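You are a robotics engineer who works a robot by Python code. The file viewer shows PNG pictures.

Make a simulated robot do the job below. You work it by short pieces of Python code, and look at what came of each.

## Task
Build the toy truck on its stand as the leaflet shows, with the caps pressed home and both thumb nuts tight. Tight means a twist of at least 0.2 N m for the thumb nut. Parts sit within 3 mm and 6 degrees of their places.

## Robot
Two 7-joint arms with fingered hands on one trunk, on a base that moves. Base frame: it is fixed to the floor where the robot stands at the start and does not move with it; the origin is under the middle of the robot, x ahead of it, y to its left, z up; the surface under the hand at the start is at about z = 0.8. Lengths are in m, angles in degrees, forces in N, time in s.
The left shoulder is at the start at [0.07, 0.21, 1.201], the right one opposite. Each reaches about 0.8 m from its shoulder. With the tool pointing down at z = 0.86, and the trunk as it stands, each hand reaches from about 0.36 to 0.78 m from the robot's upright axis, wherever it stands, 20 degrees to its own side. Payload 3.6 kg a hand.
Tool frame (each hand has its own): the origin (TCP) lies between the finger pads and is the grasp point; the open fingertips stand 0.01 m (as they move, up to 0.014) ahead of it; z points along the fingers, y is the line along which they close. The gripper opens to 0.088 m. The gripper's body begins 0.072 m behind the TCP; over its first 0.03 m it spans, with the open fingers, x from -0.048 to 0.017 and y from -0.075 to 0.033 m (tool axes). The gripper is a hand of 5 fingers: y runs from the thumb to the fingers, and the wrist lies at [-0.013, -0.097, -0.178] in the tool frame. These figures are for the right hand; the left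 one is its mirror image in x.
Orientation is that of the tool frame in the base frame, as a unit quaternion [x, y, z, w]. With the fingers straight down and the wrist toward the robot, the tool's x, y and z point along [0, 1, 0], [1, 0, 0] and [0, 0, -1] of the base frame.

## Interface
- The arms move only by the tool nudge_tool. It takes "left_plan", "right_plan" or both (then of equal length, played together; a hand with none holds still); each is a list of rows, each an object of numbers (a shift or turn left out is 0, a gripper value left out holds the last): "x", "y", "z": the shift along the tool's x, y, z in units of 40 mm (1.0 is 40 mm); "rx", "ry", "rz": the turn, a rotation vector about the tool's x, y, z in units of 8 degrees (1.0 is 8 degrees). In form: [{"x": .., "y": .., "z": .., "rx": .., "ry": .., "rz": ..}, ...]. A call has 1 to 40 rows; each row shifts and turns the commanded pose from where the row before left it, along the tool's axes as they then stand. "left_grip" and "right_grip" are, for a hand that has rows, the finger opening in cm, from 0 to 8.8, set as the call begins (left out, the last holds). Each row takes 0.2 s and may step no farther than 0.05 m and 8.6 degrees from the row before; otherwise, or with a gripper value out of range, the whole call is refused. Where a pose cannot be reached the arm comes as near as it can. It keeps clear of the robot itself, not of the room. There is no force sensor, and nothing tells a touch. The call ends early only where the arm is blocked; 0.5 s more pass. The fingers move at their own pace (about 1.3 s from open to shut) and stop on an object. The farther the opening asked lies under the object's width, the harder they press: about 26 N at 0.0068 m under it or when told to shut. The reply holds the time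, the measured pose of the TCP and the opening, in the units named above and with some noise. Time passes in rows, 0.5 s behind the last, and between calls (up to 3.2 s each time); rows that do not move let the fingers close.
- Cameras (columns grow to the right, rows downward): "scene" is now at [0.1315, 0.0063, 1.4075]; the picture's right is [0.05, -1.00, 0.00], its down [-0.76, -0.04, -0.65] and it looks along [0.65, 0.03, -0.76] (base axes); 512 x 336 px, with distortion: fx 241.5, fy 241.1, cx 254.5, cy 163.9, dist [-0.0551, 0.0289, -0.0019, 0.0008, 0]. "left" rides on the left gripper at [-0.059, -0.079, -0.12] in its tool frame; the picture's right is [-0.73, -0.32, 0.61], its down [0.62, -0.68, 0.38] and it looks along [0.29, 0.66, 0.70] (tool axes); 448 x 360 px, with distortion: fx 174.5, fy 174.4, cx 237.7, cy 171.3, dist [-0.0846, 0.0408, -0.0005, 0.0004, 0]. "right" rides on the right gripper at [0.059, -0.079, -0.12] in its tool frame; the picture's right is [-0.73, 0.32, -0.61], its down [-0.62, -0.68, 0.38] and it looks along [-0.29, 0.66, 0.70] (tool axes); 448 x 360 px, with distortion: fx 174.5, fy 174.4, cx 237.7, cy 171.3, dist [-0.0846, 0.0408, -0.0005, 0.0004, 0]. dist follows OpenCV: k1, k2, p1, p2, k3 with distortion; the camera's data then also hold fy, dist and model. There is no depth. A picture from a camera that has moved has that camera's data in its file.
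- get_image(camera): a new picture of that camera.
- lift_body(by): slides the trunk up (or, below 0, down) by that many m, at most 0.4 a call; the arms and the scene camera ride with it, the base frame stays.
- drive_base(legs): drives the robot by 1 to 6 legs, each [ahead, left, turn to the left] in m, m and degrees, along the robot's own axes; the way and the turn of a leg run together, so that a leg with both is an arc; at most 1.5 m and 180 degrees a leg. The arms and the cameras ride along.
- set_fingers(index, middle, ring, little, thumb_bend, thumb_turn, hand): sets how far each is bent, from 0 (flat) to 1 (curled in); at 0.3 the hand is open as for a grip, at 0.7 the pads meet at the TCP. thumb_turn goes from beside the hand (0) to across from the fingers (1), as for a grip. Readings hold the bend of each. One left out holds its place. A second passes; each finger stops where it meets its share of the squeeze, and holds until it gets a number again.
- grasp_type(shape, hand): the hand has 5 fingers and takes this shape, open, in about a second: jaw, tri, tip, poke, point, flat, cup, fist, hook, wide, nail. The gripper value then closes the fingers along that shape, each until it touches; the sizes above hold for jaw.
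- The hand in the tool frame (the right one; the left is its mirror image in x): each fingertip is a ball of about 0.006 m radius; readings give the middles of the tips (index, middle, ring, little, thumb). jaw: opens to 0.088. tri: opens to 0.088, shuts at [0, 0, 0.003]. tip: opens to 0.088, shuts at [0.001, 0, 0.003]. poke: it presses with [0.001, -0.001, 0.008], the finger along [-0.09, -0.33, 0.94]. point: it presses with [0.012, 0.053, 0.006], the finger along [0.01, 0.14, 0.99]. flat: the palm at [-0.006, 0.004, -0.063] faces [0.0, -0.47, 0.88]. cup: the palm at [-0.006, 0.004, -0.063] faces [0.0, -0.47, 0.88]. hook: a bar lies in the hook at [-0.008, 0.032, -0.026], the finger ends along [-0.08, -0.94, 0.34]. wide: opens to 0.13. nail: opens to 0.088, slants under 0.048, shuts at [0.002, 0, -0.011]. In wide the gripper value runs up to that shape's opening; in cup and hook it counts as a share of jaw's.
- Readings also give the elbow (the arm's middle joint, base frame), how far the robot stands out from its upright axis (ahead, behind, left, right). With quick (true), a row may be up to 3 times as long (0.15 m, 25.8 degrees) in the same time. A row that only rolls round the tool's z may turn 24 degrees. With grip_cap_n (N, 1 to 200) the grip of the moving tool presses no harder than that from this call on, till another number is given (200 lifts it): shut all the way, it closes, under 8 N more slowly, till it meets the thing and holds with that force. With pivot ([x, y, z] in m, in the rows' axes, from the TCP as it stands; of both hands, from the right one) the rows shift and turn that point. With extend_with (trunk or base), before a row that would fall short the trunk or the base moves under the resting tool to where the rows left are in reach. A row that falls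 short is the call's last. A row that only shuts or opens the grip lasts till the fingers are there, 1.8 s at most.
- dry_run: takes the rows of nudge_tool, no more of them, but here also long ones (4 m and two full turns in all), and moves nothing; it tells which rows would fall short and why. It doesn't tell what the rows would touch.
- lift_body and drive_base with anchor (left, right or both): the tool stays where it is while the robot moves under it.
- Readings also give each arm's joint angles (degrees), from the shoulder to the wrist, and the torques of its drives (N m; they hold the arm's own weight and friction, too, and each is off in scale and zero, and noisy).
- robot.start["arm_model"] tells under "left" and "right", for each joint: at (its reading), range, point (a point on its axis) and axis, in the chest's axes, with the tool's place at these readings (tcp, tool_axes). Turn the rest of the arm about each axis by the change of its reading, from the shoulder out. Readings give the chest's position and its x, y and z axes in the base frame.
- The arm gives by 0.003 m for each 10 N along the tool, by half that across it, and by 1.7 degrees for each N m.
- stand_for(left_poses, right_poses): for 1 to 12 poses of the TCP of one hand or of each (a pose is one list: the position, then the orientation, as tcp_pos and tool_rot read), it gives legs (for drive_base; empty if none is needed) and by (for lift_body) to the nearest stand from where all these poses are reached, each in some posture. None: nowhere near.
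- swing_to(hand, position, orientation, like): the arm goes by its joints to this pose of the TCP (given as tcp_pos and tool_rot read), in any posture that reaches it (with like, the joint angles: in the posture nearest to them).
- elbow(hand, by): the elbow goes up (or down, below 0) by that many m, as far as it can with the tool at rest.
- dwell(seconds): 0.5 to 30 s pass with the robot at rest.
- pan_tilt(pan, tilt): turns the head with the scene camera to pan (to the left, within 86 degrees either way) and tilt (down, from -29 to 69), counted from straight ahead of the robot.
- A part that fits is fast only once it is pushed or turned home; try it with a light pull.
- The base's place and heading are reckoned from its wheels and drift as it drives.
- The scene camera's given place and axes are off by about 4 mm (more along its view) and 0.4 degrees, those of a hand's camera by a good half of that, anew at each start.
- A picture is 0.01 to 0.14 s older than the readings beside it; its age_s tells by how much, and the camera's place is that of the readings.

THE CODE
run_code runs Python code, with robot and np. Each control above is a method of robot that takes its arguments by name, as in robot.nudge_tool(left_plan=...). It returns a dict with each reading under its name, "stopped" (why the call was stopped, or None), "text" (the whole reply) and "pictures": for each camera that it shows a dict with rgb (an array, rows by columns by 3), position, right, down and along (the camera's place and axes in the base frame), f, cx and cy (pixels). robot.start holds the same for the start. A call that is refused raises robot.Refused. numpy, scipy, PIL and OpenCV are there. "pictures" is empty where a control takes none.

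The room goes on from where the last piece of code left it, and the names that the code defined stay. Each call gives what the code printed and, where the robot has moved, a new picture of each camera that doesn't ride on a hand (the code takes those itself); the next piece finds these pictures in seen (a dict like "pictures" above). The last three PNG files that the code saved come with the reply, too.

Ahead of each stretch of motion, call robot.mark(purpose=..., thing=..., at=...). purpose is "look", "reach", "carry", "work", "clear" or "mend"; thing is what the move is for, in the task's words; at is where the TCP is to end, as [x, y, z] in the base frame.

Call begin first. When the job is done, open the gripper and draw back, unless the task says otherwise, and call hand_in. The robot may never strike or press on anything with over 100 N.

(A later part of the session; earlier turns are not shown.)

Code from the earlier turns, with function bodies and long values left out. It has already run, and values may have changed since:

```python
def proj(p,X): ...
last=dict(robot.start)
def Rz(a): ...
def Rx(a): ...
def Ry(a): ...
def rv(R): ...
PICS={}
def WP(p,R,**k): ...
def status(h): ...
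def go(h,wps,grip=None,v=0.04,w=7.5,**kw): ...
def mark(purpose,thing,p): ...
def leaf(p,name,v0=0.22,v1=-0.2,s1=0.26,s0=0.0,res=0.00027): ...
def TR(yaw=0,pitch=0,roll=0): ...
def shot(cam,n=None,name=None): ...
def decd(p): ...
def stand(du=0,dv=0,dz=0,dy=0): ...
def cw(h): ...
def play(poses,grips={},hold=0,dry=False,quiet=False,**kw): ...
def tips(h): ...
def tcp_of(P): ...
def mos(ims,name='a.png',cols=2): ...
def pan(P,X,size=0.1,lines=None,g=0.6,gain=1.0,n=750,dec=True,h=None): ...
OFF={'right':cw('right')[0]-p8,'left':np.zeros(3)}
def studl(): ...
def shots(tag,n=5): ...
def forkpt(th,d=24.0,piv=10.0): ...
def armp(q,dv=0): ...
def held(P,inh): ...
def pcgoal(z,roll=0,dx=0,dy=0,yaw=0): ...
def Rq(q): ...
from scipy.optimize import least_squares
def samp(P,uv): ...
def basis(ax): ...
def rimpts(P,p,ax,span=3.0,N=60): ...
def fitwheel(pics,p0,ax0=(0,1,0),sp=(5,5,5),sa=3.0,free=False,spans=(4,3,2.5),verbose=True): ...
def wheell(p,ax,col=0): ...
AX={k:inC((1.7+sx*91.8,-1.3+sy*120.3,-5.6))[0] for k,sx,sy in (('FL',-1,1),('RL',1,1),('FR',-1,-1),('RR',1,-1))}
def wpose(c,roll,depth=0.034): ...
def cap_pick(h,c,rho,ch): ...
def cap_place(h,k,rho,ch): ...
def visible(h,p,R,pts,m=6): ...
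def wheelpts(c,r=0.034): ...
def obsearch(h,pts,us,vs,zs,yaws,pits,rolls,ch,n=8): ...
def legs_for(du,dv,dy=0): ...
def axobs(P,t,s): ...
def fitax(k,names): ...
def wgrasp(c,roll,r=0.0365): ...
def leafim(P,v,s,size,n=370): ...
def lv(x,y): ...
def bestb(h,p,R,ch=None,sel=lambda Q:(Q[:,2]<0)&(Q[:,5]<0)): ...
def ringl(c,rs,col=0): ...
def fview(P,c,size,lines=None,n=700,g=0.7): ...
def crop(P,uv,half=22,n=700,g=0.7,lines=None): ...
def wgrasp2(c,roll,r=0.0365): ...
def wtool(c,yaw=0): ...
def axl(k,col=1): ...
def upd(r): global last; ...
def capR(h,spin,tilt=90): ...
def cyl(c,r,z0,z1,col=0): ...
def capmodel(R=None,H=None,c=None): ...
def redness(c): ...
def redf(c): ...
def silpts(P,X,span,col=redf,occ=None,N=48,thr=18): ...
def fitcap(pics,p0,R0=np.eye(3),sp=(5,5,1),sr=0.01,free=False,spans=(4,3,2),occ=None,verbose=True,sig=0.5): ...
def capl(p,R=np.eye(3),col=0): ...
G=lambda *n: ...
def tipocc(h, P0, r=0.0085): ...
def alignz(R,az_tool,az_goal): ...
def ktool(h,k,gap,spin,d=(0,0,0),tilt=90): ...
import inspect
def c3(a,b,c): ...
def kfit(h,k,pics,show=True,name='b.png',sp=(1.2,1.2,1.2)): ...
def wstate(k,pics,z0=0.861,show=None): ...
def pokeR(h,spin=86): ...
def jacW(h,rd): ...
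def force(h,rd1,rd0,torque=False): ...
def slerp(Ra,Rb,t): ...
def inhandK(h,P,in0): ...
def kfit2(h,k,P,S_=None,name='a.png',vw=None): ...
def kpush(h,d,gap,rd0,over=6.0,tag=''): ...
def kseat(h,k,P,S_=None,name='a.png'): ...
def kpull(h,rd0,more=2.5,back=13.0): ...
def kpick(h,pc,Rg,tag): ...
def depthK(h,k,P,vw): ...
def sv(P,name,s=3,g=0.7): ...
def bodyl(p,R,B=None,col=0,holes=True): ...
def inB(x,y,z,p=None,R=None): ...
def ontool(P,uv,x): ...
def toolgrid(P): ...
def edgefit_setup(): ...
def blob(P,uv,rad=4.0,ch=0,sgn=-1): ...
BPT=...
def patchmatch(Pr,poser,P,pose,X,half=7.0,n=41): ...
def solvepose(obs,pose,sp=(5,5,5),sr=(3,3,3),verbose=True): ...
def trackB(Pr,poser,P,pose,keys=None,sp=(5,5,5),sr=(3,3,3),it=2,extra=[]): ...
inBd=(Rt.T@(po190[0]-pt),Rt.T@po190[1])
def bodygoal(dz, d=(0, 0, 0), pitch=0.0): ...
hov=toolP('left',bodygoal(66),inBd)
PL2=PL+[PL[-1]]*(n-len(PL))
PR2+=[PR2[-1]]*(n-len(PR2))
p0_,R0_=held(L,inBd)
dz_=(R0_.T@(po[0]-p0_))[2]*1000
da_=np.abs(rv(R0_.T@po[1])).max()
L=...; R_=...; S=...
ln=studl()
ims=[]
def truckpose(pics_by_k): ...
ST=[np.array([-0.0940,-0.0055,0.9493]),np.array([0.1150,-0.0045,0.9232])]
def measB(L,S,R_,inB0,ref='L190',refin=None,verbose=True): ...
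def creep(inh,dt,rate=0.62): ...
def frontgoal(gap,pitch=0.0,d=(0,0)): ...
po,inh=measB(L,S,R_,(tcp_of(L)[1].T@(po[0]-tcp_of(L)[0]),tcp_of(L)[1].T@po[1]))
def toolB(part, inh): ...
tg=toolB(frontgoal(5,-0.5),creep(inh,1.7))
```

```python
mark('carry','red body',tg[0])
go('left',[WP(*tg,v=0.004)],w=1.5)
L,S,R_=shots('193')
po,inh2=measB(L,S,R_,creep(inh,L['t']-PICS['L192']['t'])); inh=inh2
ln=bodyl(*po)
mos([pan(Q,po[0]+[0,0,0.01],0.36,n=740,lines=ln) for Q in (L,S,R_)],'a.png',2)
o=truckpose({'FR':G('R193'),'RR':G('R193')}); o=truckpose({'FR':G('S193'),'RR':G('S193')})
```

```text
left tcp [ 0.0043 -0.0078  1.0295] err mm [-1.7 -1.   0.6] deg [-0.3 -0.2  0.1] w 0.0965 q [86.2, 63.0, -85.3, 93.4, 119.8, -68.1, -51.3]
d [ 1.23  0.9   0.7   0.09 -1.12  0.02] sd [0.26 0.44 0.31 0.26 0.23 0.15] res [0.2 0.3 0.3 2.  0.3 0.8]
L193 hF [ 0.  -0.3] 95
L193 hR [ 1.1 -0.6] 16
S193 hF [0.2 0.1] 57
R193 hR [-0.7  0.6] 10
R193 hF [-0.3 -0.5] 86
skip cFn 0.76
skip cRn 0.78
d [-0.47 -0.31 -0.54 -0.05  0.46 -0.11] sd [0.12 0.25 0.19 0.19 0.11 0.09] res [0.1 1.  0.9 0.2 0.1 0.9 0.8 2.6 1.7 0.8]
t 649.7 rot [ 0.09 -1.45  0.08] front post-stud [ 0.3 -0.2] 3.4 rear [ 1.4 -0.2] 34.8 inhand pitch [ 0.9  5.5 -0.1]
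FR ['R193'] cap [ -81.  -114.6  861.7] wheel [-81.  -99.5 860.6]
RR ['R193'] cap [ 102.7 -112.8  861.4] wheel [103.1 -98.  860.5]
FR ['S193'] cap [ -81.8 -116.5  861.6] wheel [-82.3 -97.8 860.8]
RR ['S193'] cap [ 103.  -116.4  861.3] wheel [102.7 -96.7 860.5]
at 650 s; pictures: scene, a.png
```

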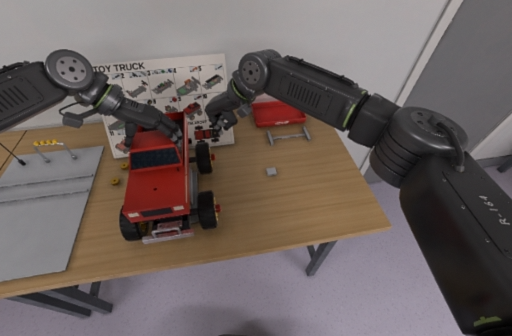

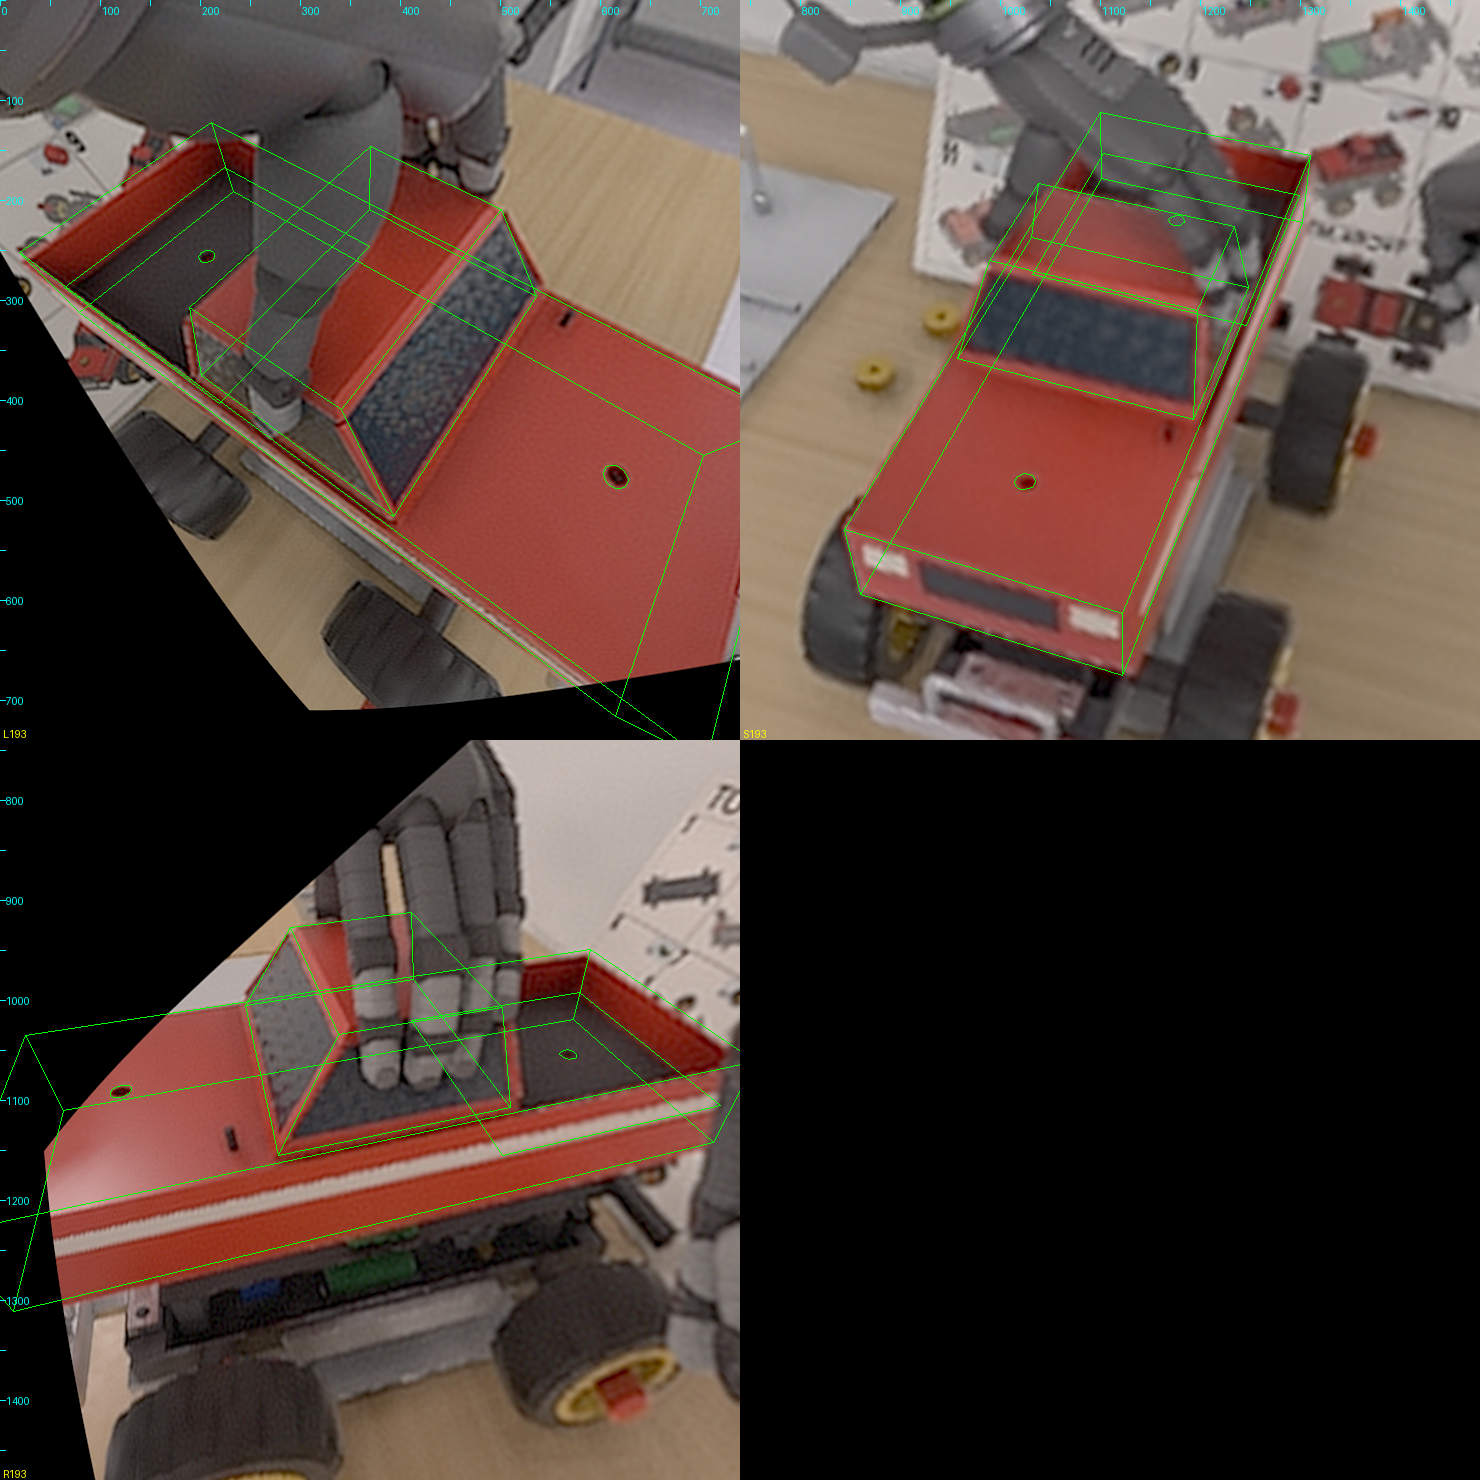

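```python
rdH=dict(last)
wl=[WP(*toolB(frontgoal(0.5,-1.0),creep(inh,0.8,0.2)),v=0.002),WP(*toolB(frontgoal(-5,-0.5),creep(inh,1.2,0.2)),v=0.002),WP(*toolB(frontgoal(-17,-0.2),creep(inh,2.3,0.2)),v=0.003)]
mark('carry','red body',wl[-1]['p'])
go('left',wl,w=1.5)
print(force('left',last,rdH,True))
L,S,R_=shots('194')
po,inh=measB(L,S,R_,creep(inh,L['t']-PICS['L193']['t'],0.2))
ln=bodyl(*po)
mos([pan(Q,po[0]+[0,0,0.01],0.36,n=740,lines=ln) for Q in (L,S,R_)],'a.png',2)
```

```text
left tcp [ 0.0056 -0.0077  1.0056] err mm [-1.8 -1.3 -0.8] deg [-0.1 -0.2  0.1] w 0.0963 q [84.5, 62.1, -87.3, 91.8, 120.3, -66.0, -53.7]
(array([-3.56, -0.45,  0.69,  0.13, -0.68,  0.43]), array([ 0.12,  0.  , -0.16, -0.  ,  0.02,  0.01, -0.01]))
d [-0.21  0.81  0.12  0.3   0.17  0.16] sd [0.33 0.6  0.43 0.34 0.3  0.21] res [0.7 1.1 1.5 1.9 1.3 1.2]
L194 hF [-0.1 -0.5] 87
L194 hR [ 0.9 -0.8] 14
S194 hF [ 0.2 -0. ] 57
R194 hR [-0.8  0.6] 10
R194 hF [-0.2 -0.7] 92
skip cFn 0.71
d [-0.44 -0.23 -0.33  0.01  0.52 -0.17] sd [0.13 0.26 0.19 0.21 0.12 0.1 ] res [0.5 1.5 1.1 0.8 0.3 3.1 1.8 2.5 0.9 2.6 0.7]
t 652.1 rot [0.38 0.44 0.01] front post-stud [0.5 0.2] -16.3 rear [1.4 0.1] 8.2 inhand pitch [ 1.2  6.7 -0.1]
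at 652 s; pictures: scene, a.png
```

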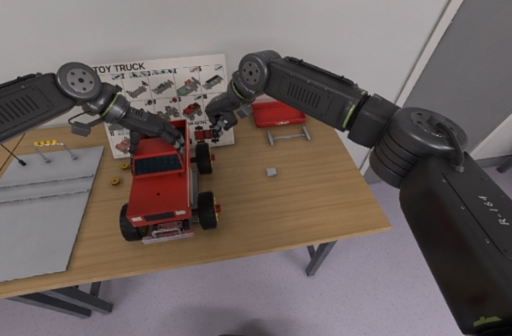

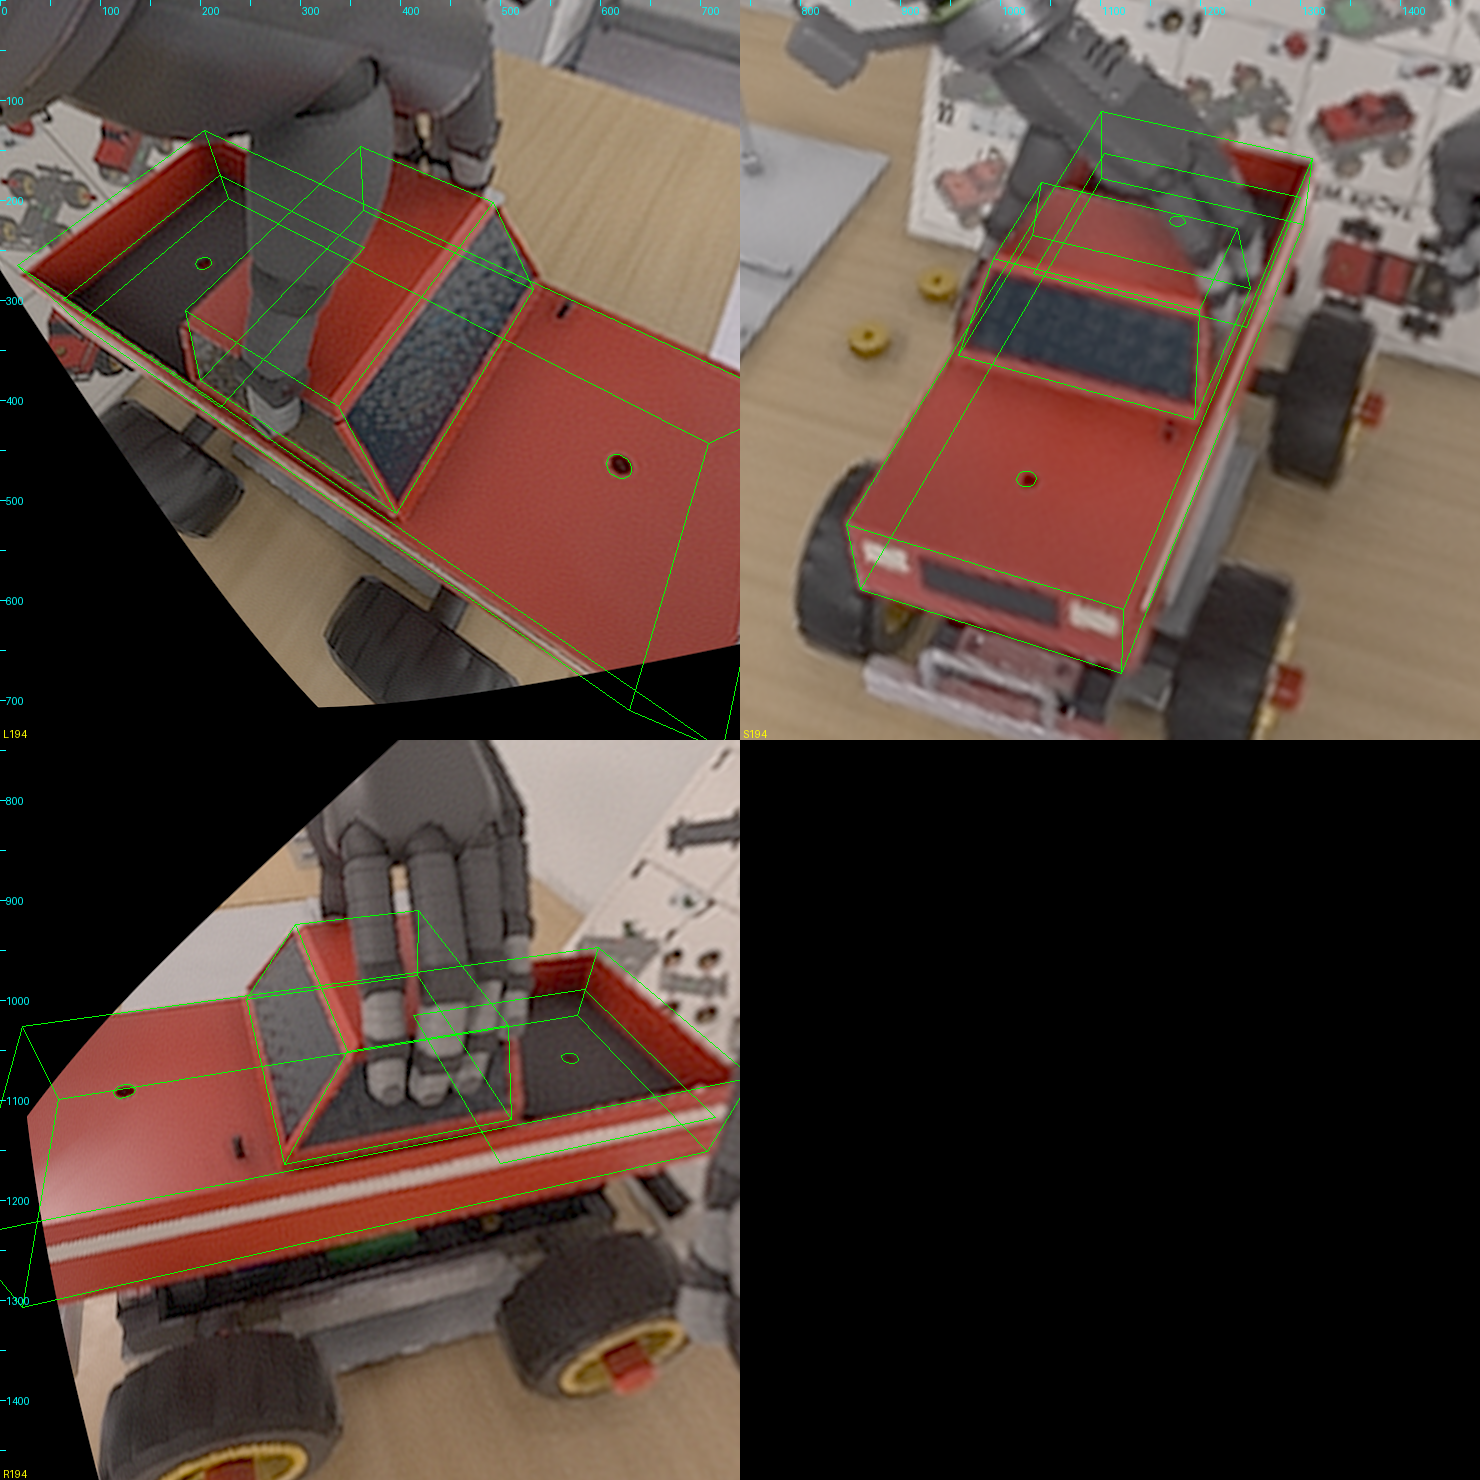

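```python
wl=[WP(*toolB(frontgoal(-22,-0.1,(-0.5,0)),creep(inh,0.8,0.45)),v=0.003),WP(*toolB(frontgoal(-29,-0.1,(-0.5,0)),creep(inh,1.3,0.45)),v=0.003),WP(*toolB(frontgoal(-38,-0.2,(-0.5,0)),creep(inh,2.1,0.45)),v=0.003)]
mark('carry','red body',wl[-1]['p'])
go('left',wl,w=1.5)
print(force('left',last,rdH))
L,S,R_=shots('195')
po,inh=measB(L,S,R_,creep(inh,L['t']-PICS['L194']['t'],0.45))
ims=[]
for Q in (L,S,R_):
    for k in ('hF','hR'): ims.append(pan(Q,po[0]+po[1]@np.array(BPT[k])/1000,0.05,n=490,lines=studl()))
mos(ims,'a.png',3)
```

```text
left tcp [ 0.0055 -0.007   0.9858] err mm [-0.3 -1.   0.1] deg [0.1 0.1 0.3] w 0.0964 q [82.0, 62.7, -87.5, 92.9, 118.8, -62.7, -55.0]
(array([ 0.01, -1.57, -0.23]), array([ 0.01, -0.03, -0.02, -0.05,  0.  , -0.  ,  0.08]))
d [ 1.13  0.67  1.73  0.1  -1.51  0.35] sd [0.33 0.7  0.52 0.34 0.33 0.28] res [ 0.8  1.9  1.8  2.8 18.   0.1]
L195 hF [-0.1 -0.5] 73
L195 hR [ 2.8 -1. ] 15
S195 hF [0.4 0.5] 48
R195 hR [-2.2  1.2] 11
R195 hF [-1.2 -0.5] 85
skip cFn 0.72
d [-0.98 -0.31 -1.31  0.41  1.09 -0.28] sd [0.22 0.33 0.34 0.4  0.24 0.11] res [ 0.4  2.8  2.4  3.1  3.3  6.5  2.8  2.9 14.8  1.8  0.8]
t 653.9 rot [ 0.79 -0.49  0.14] front post-stud [ 0.4 -0.1] -37.5 rear [1.7 0.5] -9.6 inhand pitch [ 1.7  7.1 -0.1]
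at 654 s; pictures: scene, a.png
```

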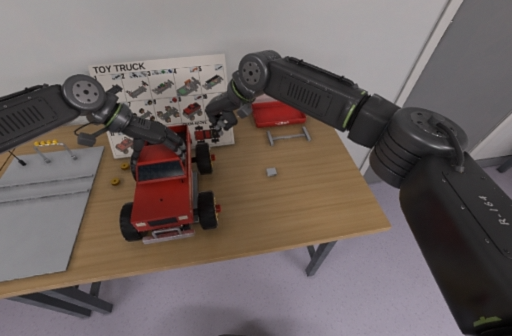

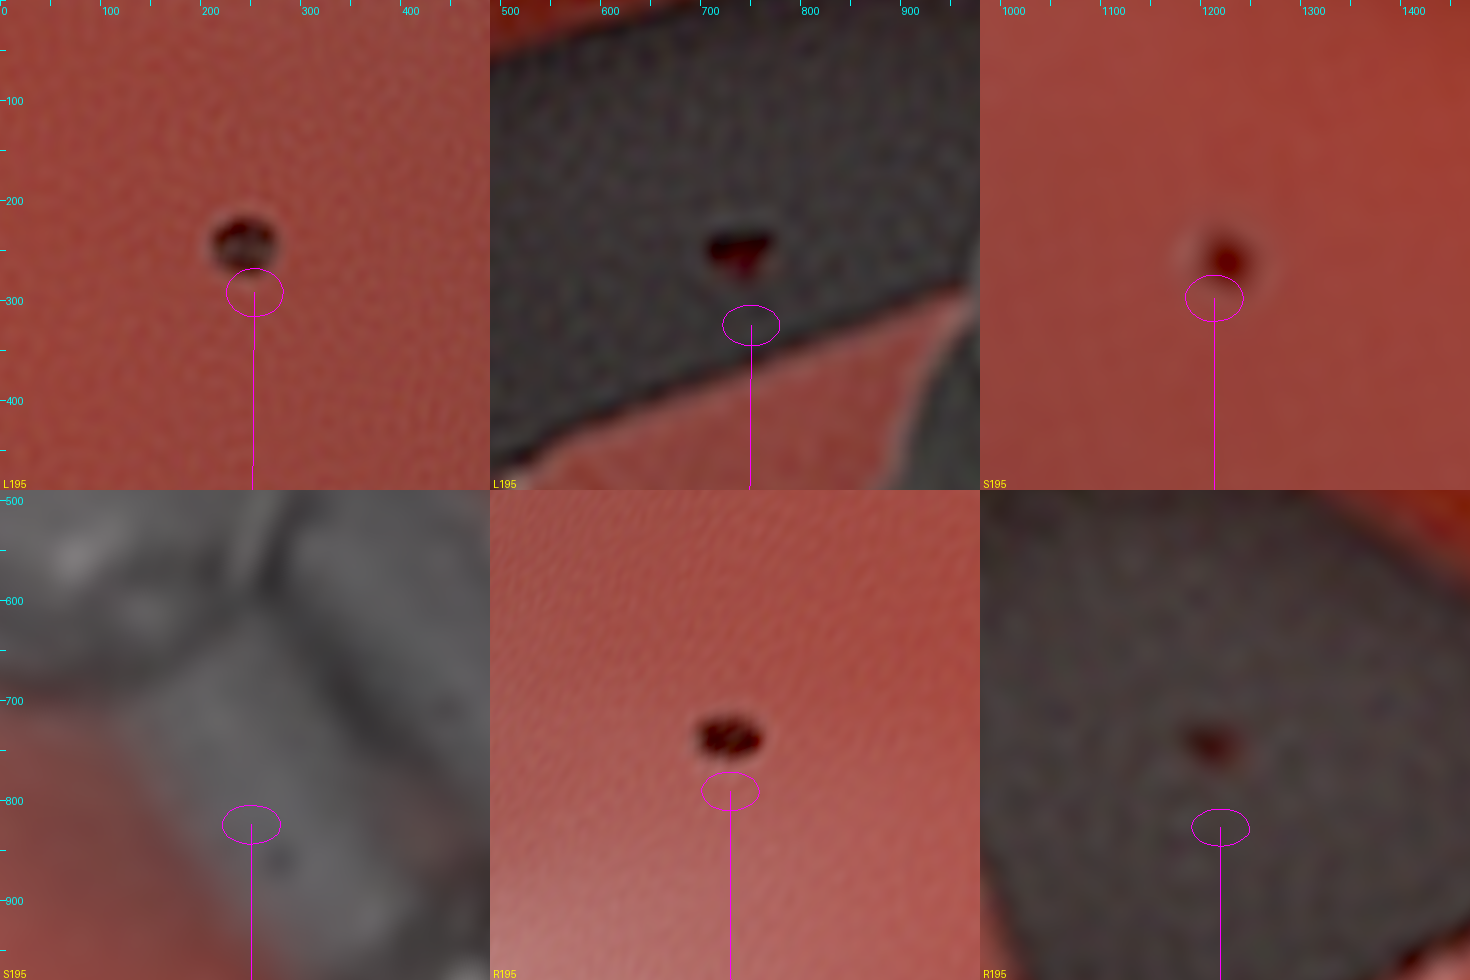

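```python
src=inspect.getsource(measB).replace("keys=['hF','rFn','rFf','cFf','rRn','ant']","keys=['hF','rFn','rFf','cFf','ant']").replace("keys=['rFn','rFf','cFf','cFn','rRn','cRn','ant']","keys=['rFn','rFf','cFf','ant']").replace("<3 and","<4 and")
exec(src)
po,inh=measB(L,S,R_,inh)
def holes(po):
    return [((po[0]+po[1]@np.array(BPT[k])/1000-s_)*1000).round(1) for k,s_ in (('hF',ST[0]),('hR',ST[1]))]
print(holes(po))
for k,pp in (('hF',((L,6),(S,2.4),(R_,5))),('hR',((L,4),(R_,3.5)))):
    X0=po[0]+po[1]@np.array(BPT[k])/1000
    obs=[(Q,blob(Q,proj(Q,X0[None])[0],rad=r_,ch=1 if k=='hR' else 0)[0]) for Q,r_ in pp]
    r=least_squares(lambda x:np.concatenate([proj(Q,(X0+x/1000)[None])[0]-uv for Q,uv in obs]),np.zeros(3)); print(k,((X0-ST[k=='hR'])*1000+r.x).round(1),r.fun.round(1))
```

```text
d [ 1.05  1.67  2.35 -0.07 -1.25  0.67] sd [0.39 1.11 1.04 0.46 0.39 0.25] res [0.9 0.2 0.8 2.1 0.8]
L195 hF [-0.4 -0.2] 73
L195 hR [ 3.4 -2.6] 15
S195 hF [0.6 0.6] 48
R195 hR [-2.5  2.4] 11
R195 hF [-1.2  0.3] 85
d [-1.65 -1.58 -2.96 -0.41  1.53 -0.19] sd [0.33 0.43 0.41 0.26 0.29 0.18] res [2.  1.8 1.1 1.7 0.  4.4 2.6 0.4]
t 653.9 rot [ 0.3  -0.22  0.62] front post-stud [ 0.1 -0.6] -37.7 rear [1.3 1.5] -10.8 inhand pitch [1.3 7.3 0.4]
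[array([ 0.1, -0.7,  8.5]), array([1.2, 1.4, 9.6])]
hF [-0.2 -0.6  8.1] [ 0.3 -0.4 -0.2 -0.3  0.2  0.3]
hR [ 0.4  0.5 10.5] [ 0.2 -0.   0.3 -0.1]
at 654 s; pictures: none, as the robot has not moved
```

```python
pl,Rl=cw('left'); pvt=np.array([0.0105,-0.005,0.945])
def moved(d,yaw=0,pitch=0,roll=0,pv=None):
    pv=pvt if pv is None else pv; Q=Rz(yaw)@Ry(pitch)@Rx(roll); return pv+Q@(pl-pv)+np.array(d)/1000,Q@Rl
wl=[WP(*moved((0,0,-4),-0.3),v=0.003),WP(*moved((0,0,-16),-0.3,-0.2,pv=pl),v=0.0025)]
mark('carry','red body',wl[-1]['p'])
go('left',wl,w=1.5)
print(force('left',last,rdH))
L,S,R_=shots('196')
po,_=trackB(PICS['L195'],held(PICS['L195'],inh),L,held(L,inh),keys=['rFn','rFf','cFf','ant','hood','rRn'],it=1)
print(holes(po))
ims=[]
for Q in (L,S,R_):
    for k in ('hF','hR'): ims.append(pan(Q,po[0]+po[1]@np.array(BPT[k])/1000,0.05,n=490))
mos(ims,'a.png',3)
```

```text
left tcp [ 0.0035 -0.0067  0.9692] err mm [-2.3 -0.7 -0.5] deg [-0.3 -0.1  0. ] w 0.0964 q [79.8, 62.7, -87.5, 92.7, 118.6, -60.9, -57.0]
(array([-0.33,  0.17,  0.63]), array([-0.16,  0.39,  0.03,  0.39,  0.03,  0.19,  0.02]))
skip rFf 0.75
d [ 0.01  0.04 -0.18  0.06 -0.09  0.17] sd [0.27 0.48 0.36 0.28 0.22 0.13] res [0.1 0.2 0.2 0.1 0.1]
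[array([-1.6,  0.3, -8.7]), array([-0.1,  1.5, -5.4])]
at 656 s; pictures: scene, a.png
```

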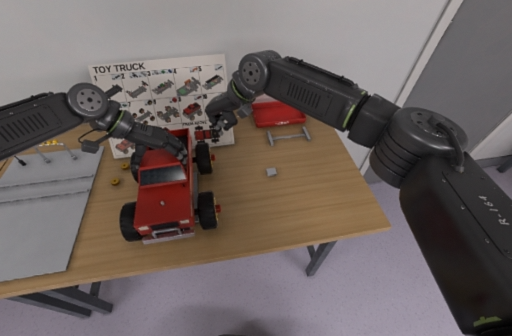

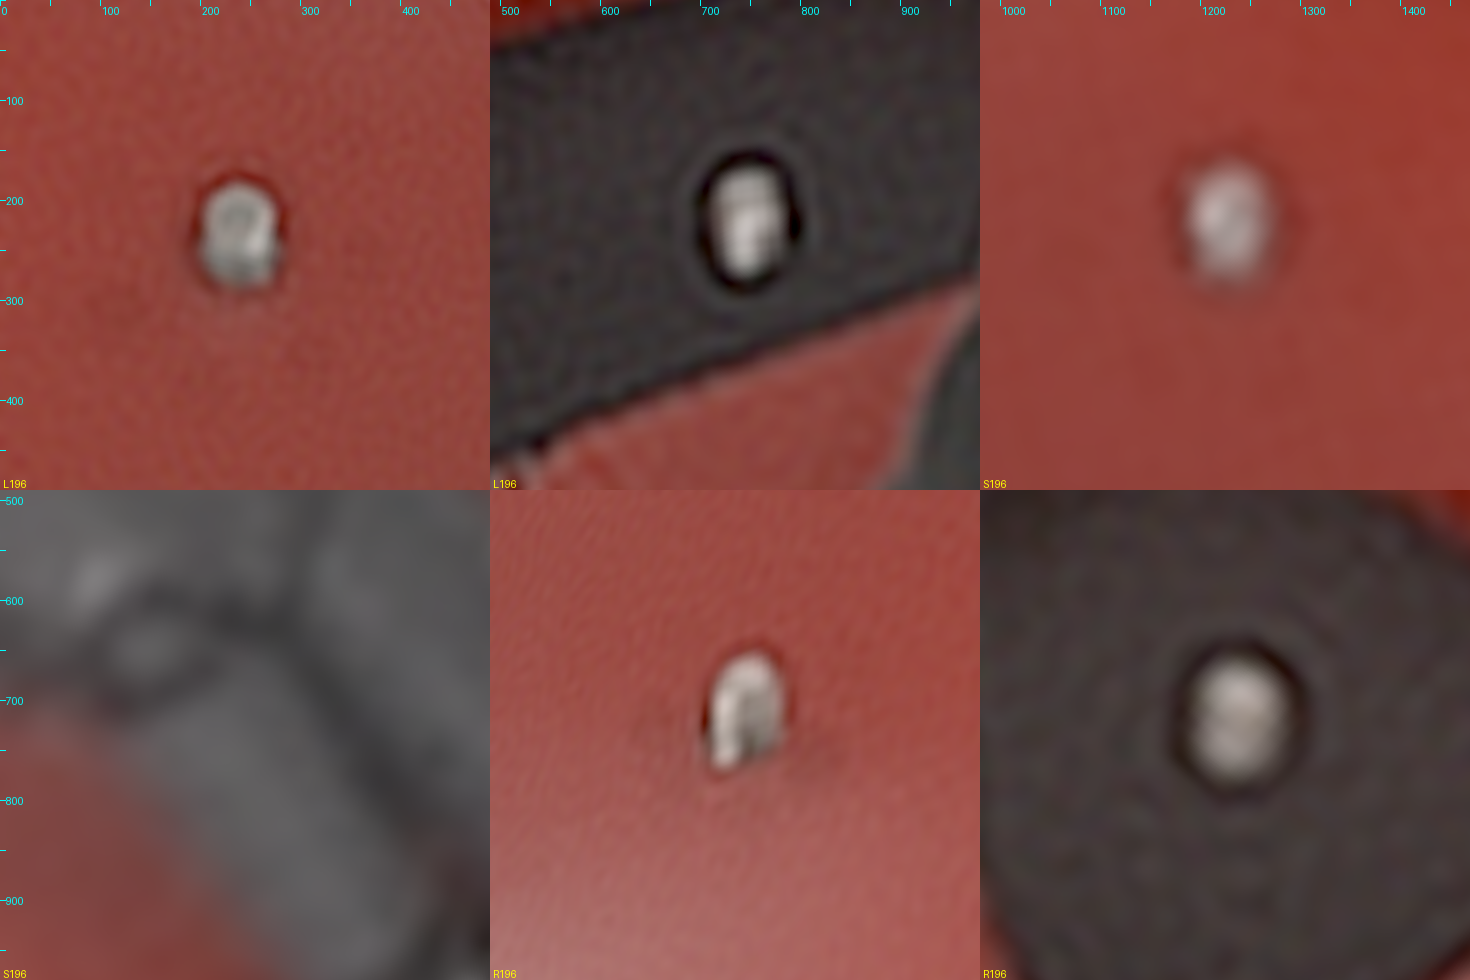

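```python
pl,Rl=cw('left')
wl=[WP(*moved((0.5,0,-11),0,0.5,pv=pl),v=0.002)]
mark('carry','red body',wl[-1]['p'])
go('left',wl,w=1.5)
print(force('left',last,rdH))
L,S,R_=shots('197')
po,_=trackB(PICS['L195'],held(PICS['L195'],inh),L,held(L,inh),keys=['rFn','rFf','cFf','ant','hood','rRn'],it=1)
print(holes(po),rv(po[1]),po[0])
ims=[]
for Q in (L,S,R_):
    for k in ('hF','hR'): ims.append(pan(Q,po[0]+po[1]@np.array(BPT[k])/1000,0.05,n=490))
mos(ims,'a.png',3)
```

```text
left tcp [ 0.0064 -0.0073  0.9646] err mm [-0.1 -1.3  5.9] deg [ 0.  -0.3  0. ] w 0.097 q [79.0, 62.0, -87.4, 91.3, 118.7, -61.1, -57.9]
(array([ -0.32,  -0.78, -13.36]), array([ 0.23,  0.23, -0.4 ,  0.28,  0.02,  0.15,  0.13]))
skip rFf 0.76
d [-0.34 -0.03  1.08  0.09  0.11  0.28] sd [0.28 0.5  0.36 0.29 0.23 0.14] res [0.2 0.4 0.9 0.3 0.2]
[array([  0. ,  -0.2, -12. ]), array([  1.2,   1. , -10.8])] [ 0.2227 -0.2395  0.3977] [ 0.0103 -0.0043  0.8915]
at 658 s; pictures: scene, a.png
```

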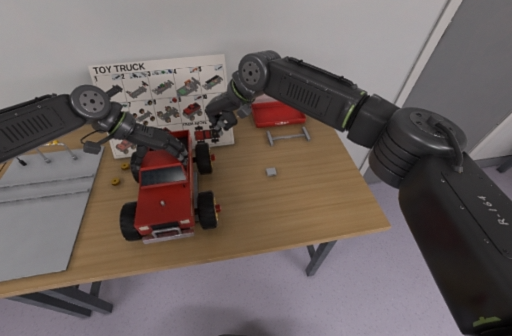

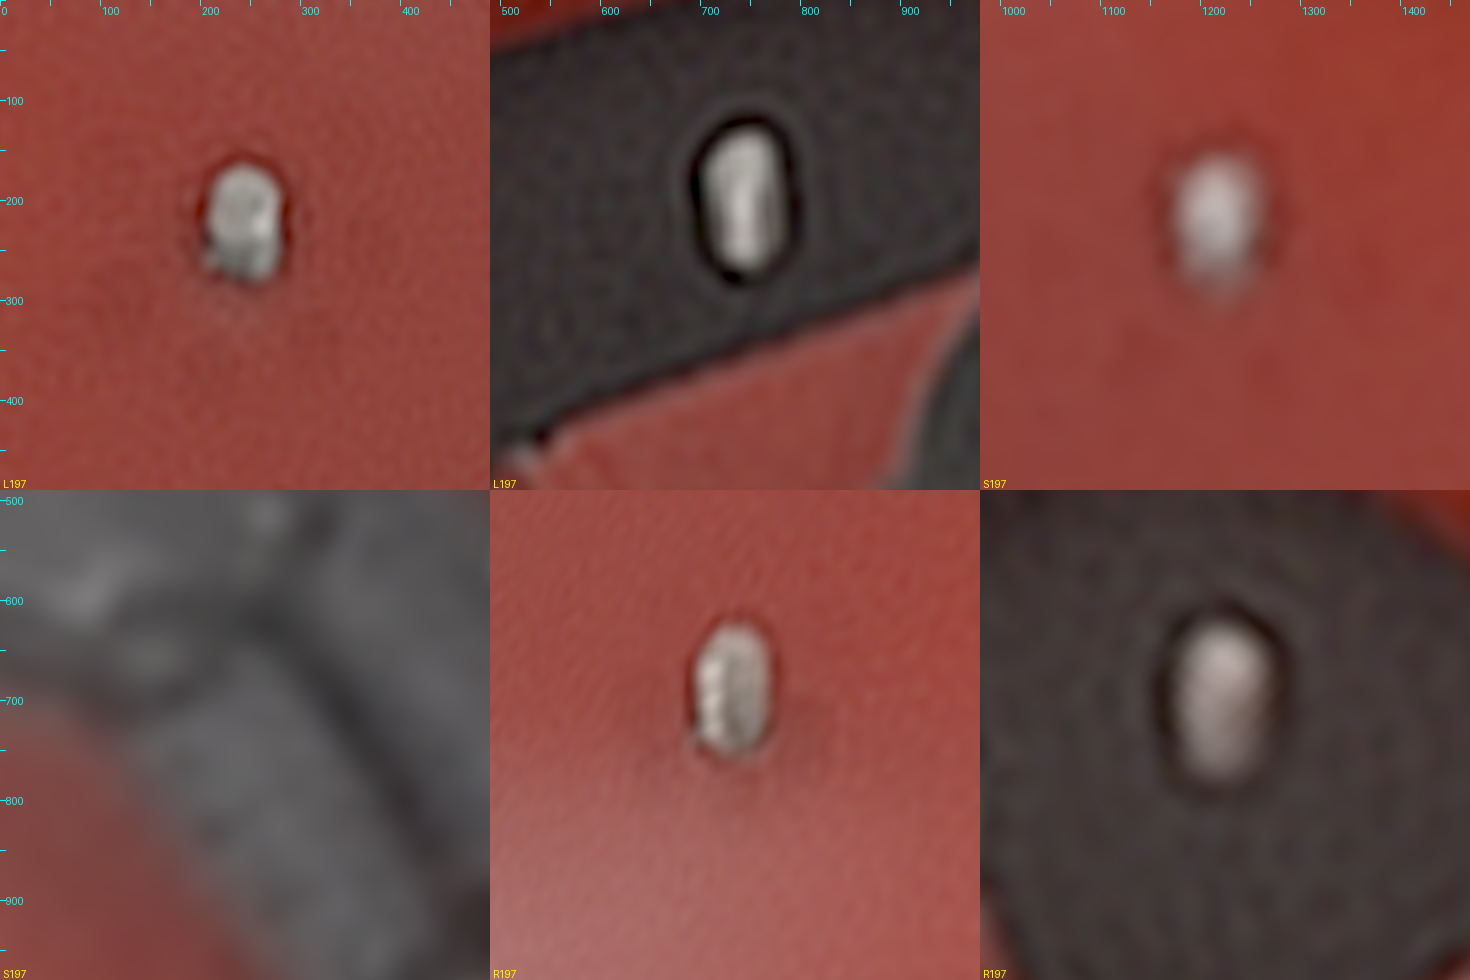

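```python
poB=po
N1=np.array([0.106,0.166,0.801]); N2=np.array([0.162,0.171,0.801])
mos([pan(PICS['R146'],N2+[0,0,0.007],0.05,n=490),pan(PICS['L150'],N2+[0,0,0.007],0.05,n=490),pan(PICS['L186'],N2+[0,0,0.007],0.05,n=490),pan(PICS['R159'],N1+[0,0,0.007],0.05,n=490),pan(PICS['L186'],N1+[0,0,0.007],0.05,n=490),pan(PICS['L197'],N1+[0,0,0.007],0.05,n=490),pan(PICS['R186'],N1+[0,0,0.007],0.05,n=490),pan(PICS['S197'],N1+[0,0,0.007],0.05,n=490),pan(PICS['R159'],N2+[0,0,0.007],0.05,n=490)],'a.png',3)
ys=list(range(-180,181,20))
print(ys)
for nm,ch in (('here',stand()),('st5',stand(0.11,0.29,0,25)),('st5b',stand(0.08,0.25,0,5))):
    for h in ('left','right'):
        for pn,p in (('F',ST[0]),('R',ST[1]),('N1',N1+[0,0,0.012])):
            print(nm,h,pn,[bestb(h,p,TR(y),ch)[0] for y in ys])
r=robot.get_image(camera='scene'); print([k for k in r])
```

```text
[-180, -160, -140, -120, -100, -80, -60, -40, -20, 0, 20, 40, 60, 80, 100, 120, 140, 160, 180]
here left F [3, 8, 14, 22, 28, 21, 13, 7, 3, 2, 2, 2, 1, -2, -5, 0, 0, 1, 3]
here left R [-99, -99, -99, -99, 11, 28, 41, 44, 39, 30, 20, 13, 8, 2, -5, -99, -99, -99, -99]
here left N1 [-99, -99, -99, -99, -99, -99, 27, 42, 53, 49, 37, 25, 18, 13, 7, -99, -99, -99, -99]
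here right F [-99, -99, -99, -99, -99, -28, -18, -11, -3, 4, 12, 17, 19, 18, 14, 6, -7, -99, -99]
here right R [-99, -99, -99, -99, -99, -99, -99, -99, -99, -99, -99, -99, -99, -99, -99, -99, -99, -99, -99]
here right N1 [-99, -99, -99, -99, -99, -99, -99, -99, -99, -99, -99, -99, -99, -99, -99, -99, -99, -99, -99]
st5 left F [-11, -1, 7, 13, 17, 19, 17, 11, 3, -4, -11, -16, -21, -25, -28, -30, -29, -21, -11]
st5 left R [-99, -99, -99, -99, -99, -5, 4, 5, 1, -5, -18, -99, -99, -99, -99, -99, -99, -99, -99]
st5 left N1 [-99, -99, -99, -99, 10, 27, 32, 33, 31, 23, 15, 7, 0, -99, -99, -99, -99, -99, -99]
st5 right F [7, 4, 3, 2, 2, 1, -5, -11, -16, -17, -16, -11, -5, 2, 8, 13, 15, 11, 7]
st5 right R [-7, -7, -6, -3, -1, 2, 4, 7, 12, 23, 28, 33, 41, 36, 25, 14, 4, -3, -7]
st5 right N1 [-99, -99, -99, -8, -1, 3, 6, 9, 13, 20, 30, 41, 49, 46, 39, 25, 11, -3, -99]
st5b left F [9, 19, 30, 38, 32, 25, 21, 20, 19, 12, 6, 2, 0, -3, -6, -4, -2, 2, 9]
st5b left R [-99, -99, -99, 4, 29, 39, 41, 38, 29, 22, 15, 7, -2, -99, -99, -99, -99, -99, -99]
st5b left N1 [-99, -99, -2, 16, 31, 45, 49, 46, 35, 24, 16, 12, 8, 4, -1, -12, -99, -99, -99]
st5b right F [8, 6, 5, 0, 1, 4, 6, 11, 7, 4, 4, 8, 14, 21, 29, 27, 19, 13, 8]
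st5b right R [-99, -99, -99, -99, -7, 3, 10, 15, 21, 29, 38, 43, 41, 29, 12, -99, -99, -99, -99]
st5b right N1 [-99, -99, -99, -99, -99, -99, -99, -1, 10, 17, 22, 24, 22, 9, -99, -99, -99, -99, -99]
['stopped', 'text', 'taken', 'pictures']
at 658 s; pictures: a.png
```

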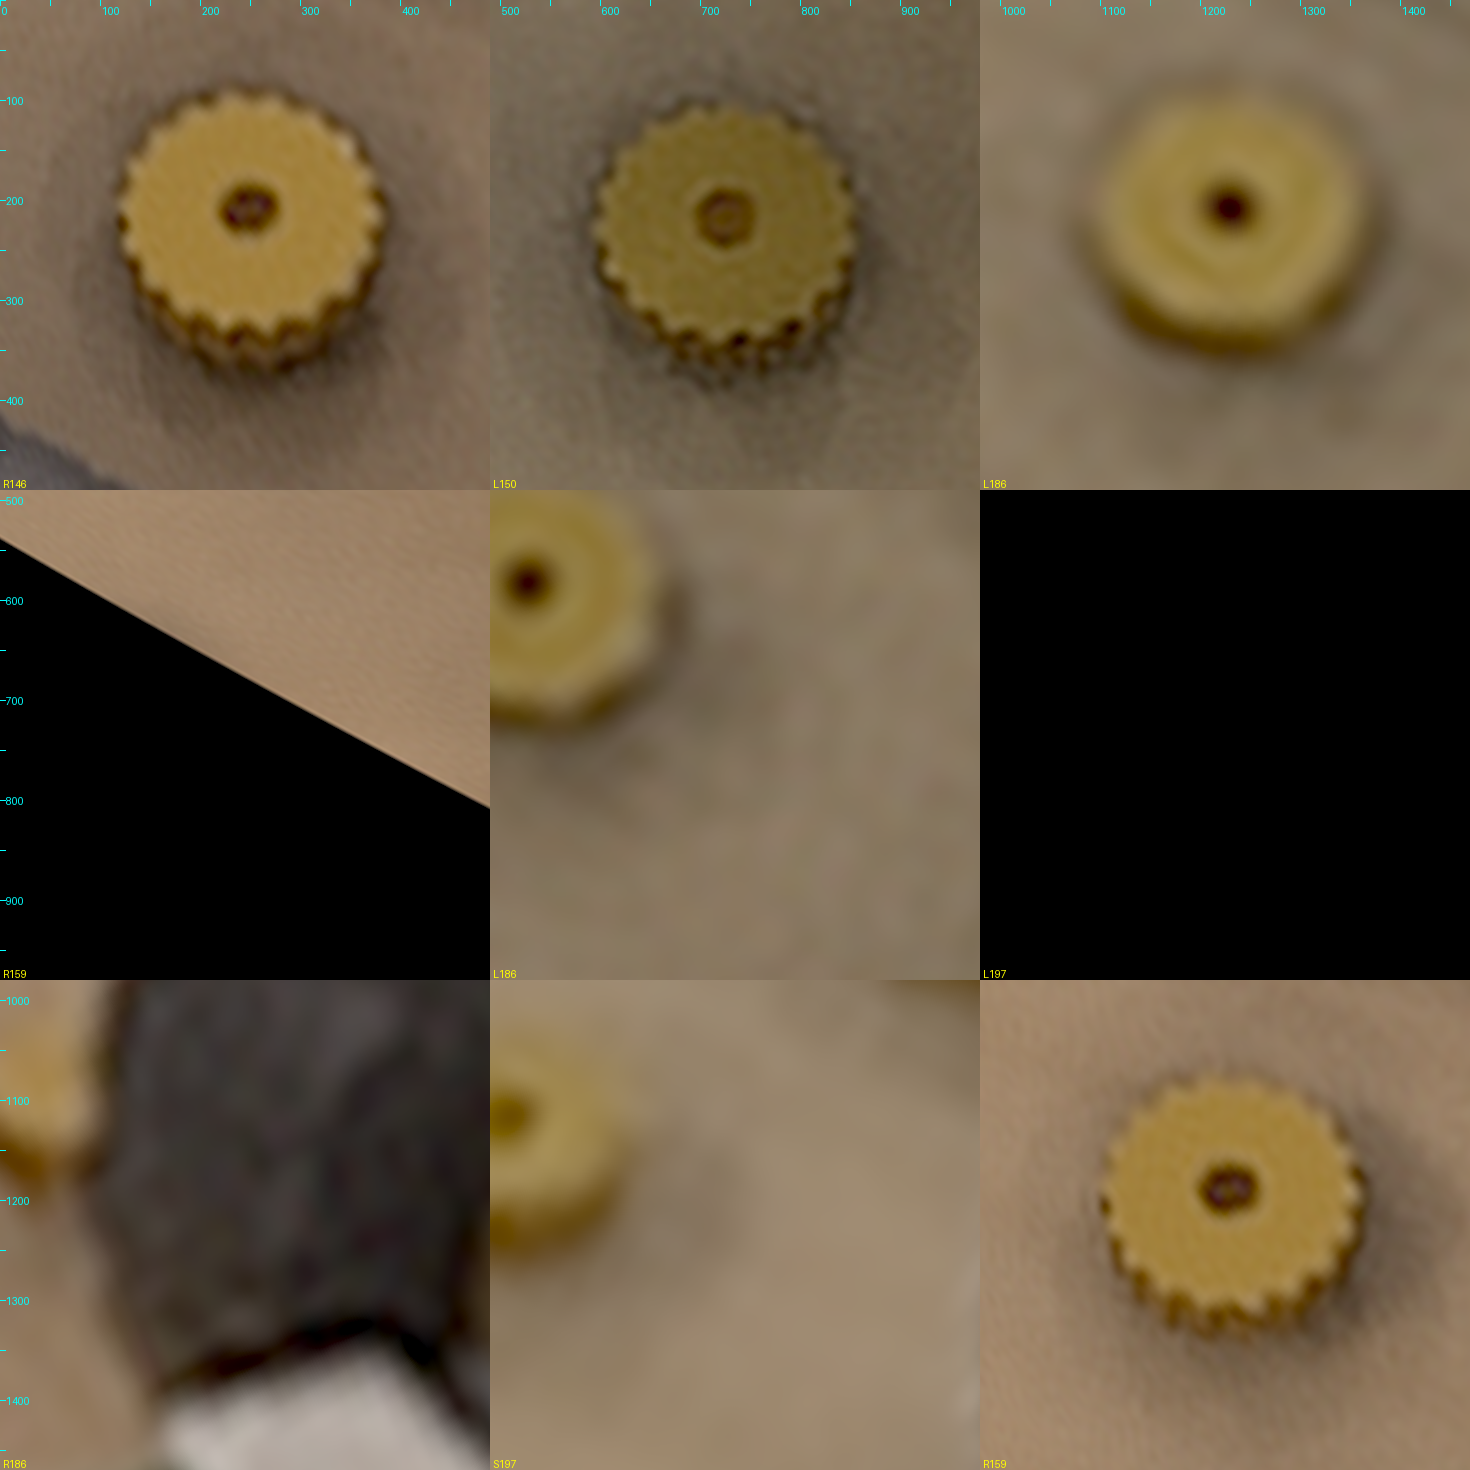

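```python
print(status('left')); print(status('right'))
```

```text
left tcp [ 0.0064 -0.0072  0.9646] err mm [-0.1 -1.3  5.9] deg [ 0.  -0.3  0. ] w 0.097 q [79.0, 62.0, -87.4, 91.3, 118.7, -61.1, -57.9]
None
right tcp [ 0.0483 -0.1617  1.0102] err mm [-1.9 -2.2  0.2] deg [ 0.1 -0.   0.1] w 0.0 q [84.1, 5.9, -83.3, 61.5, 95.2, -57.5, -22.4]
None
at 658 s; pictures: none, as the robot has not moved
```

```python
leaf(decd(PICS['R3']),'a.png')
leaf(decd(PICS['R146']),'b.png')
sv(PICS['S197'],'c.png')
```

```text
at 658 s; pictures: a.png, b.png, c.png
```

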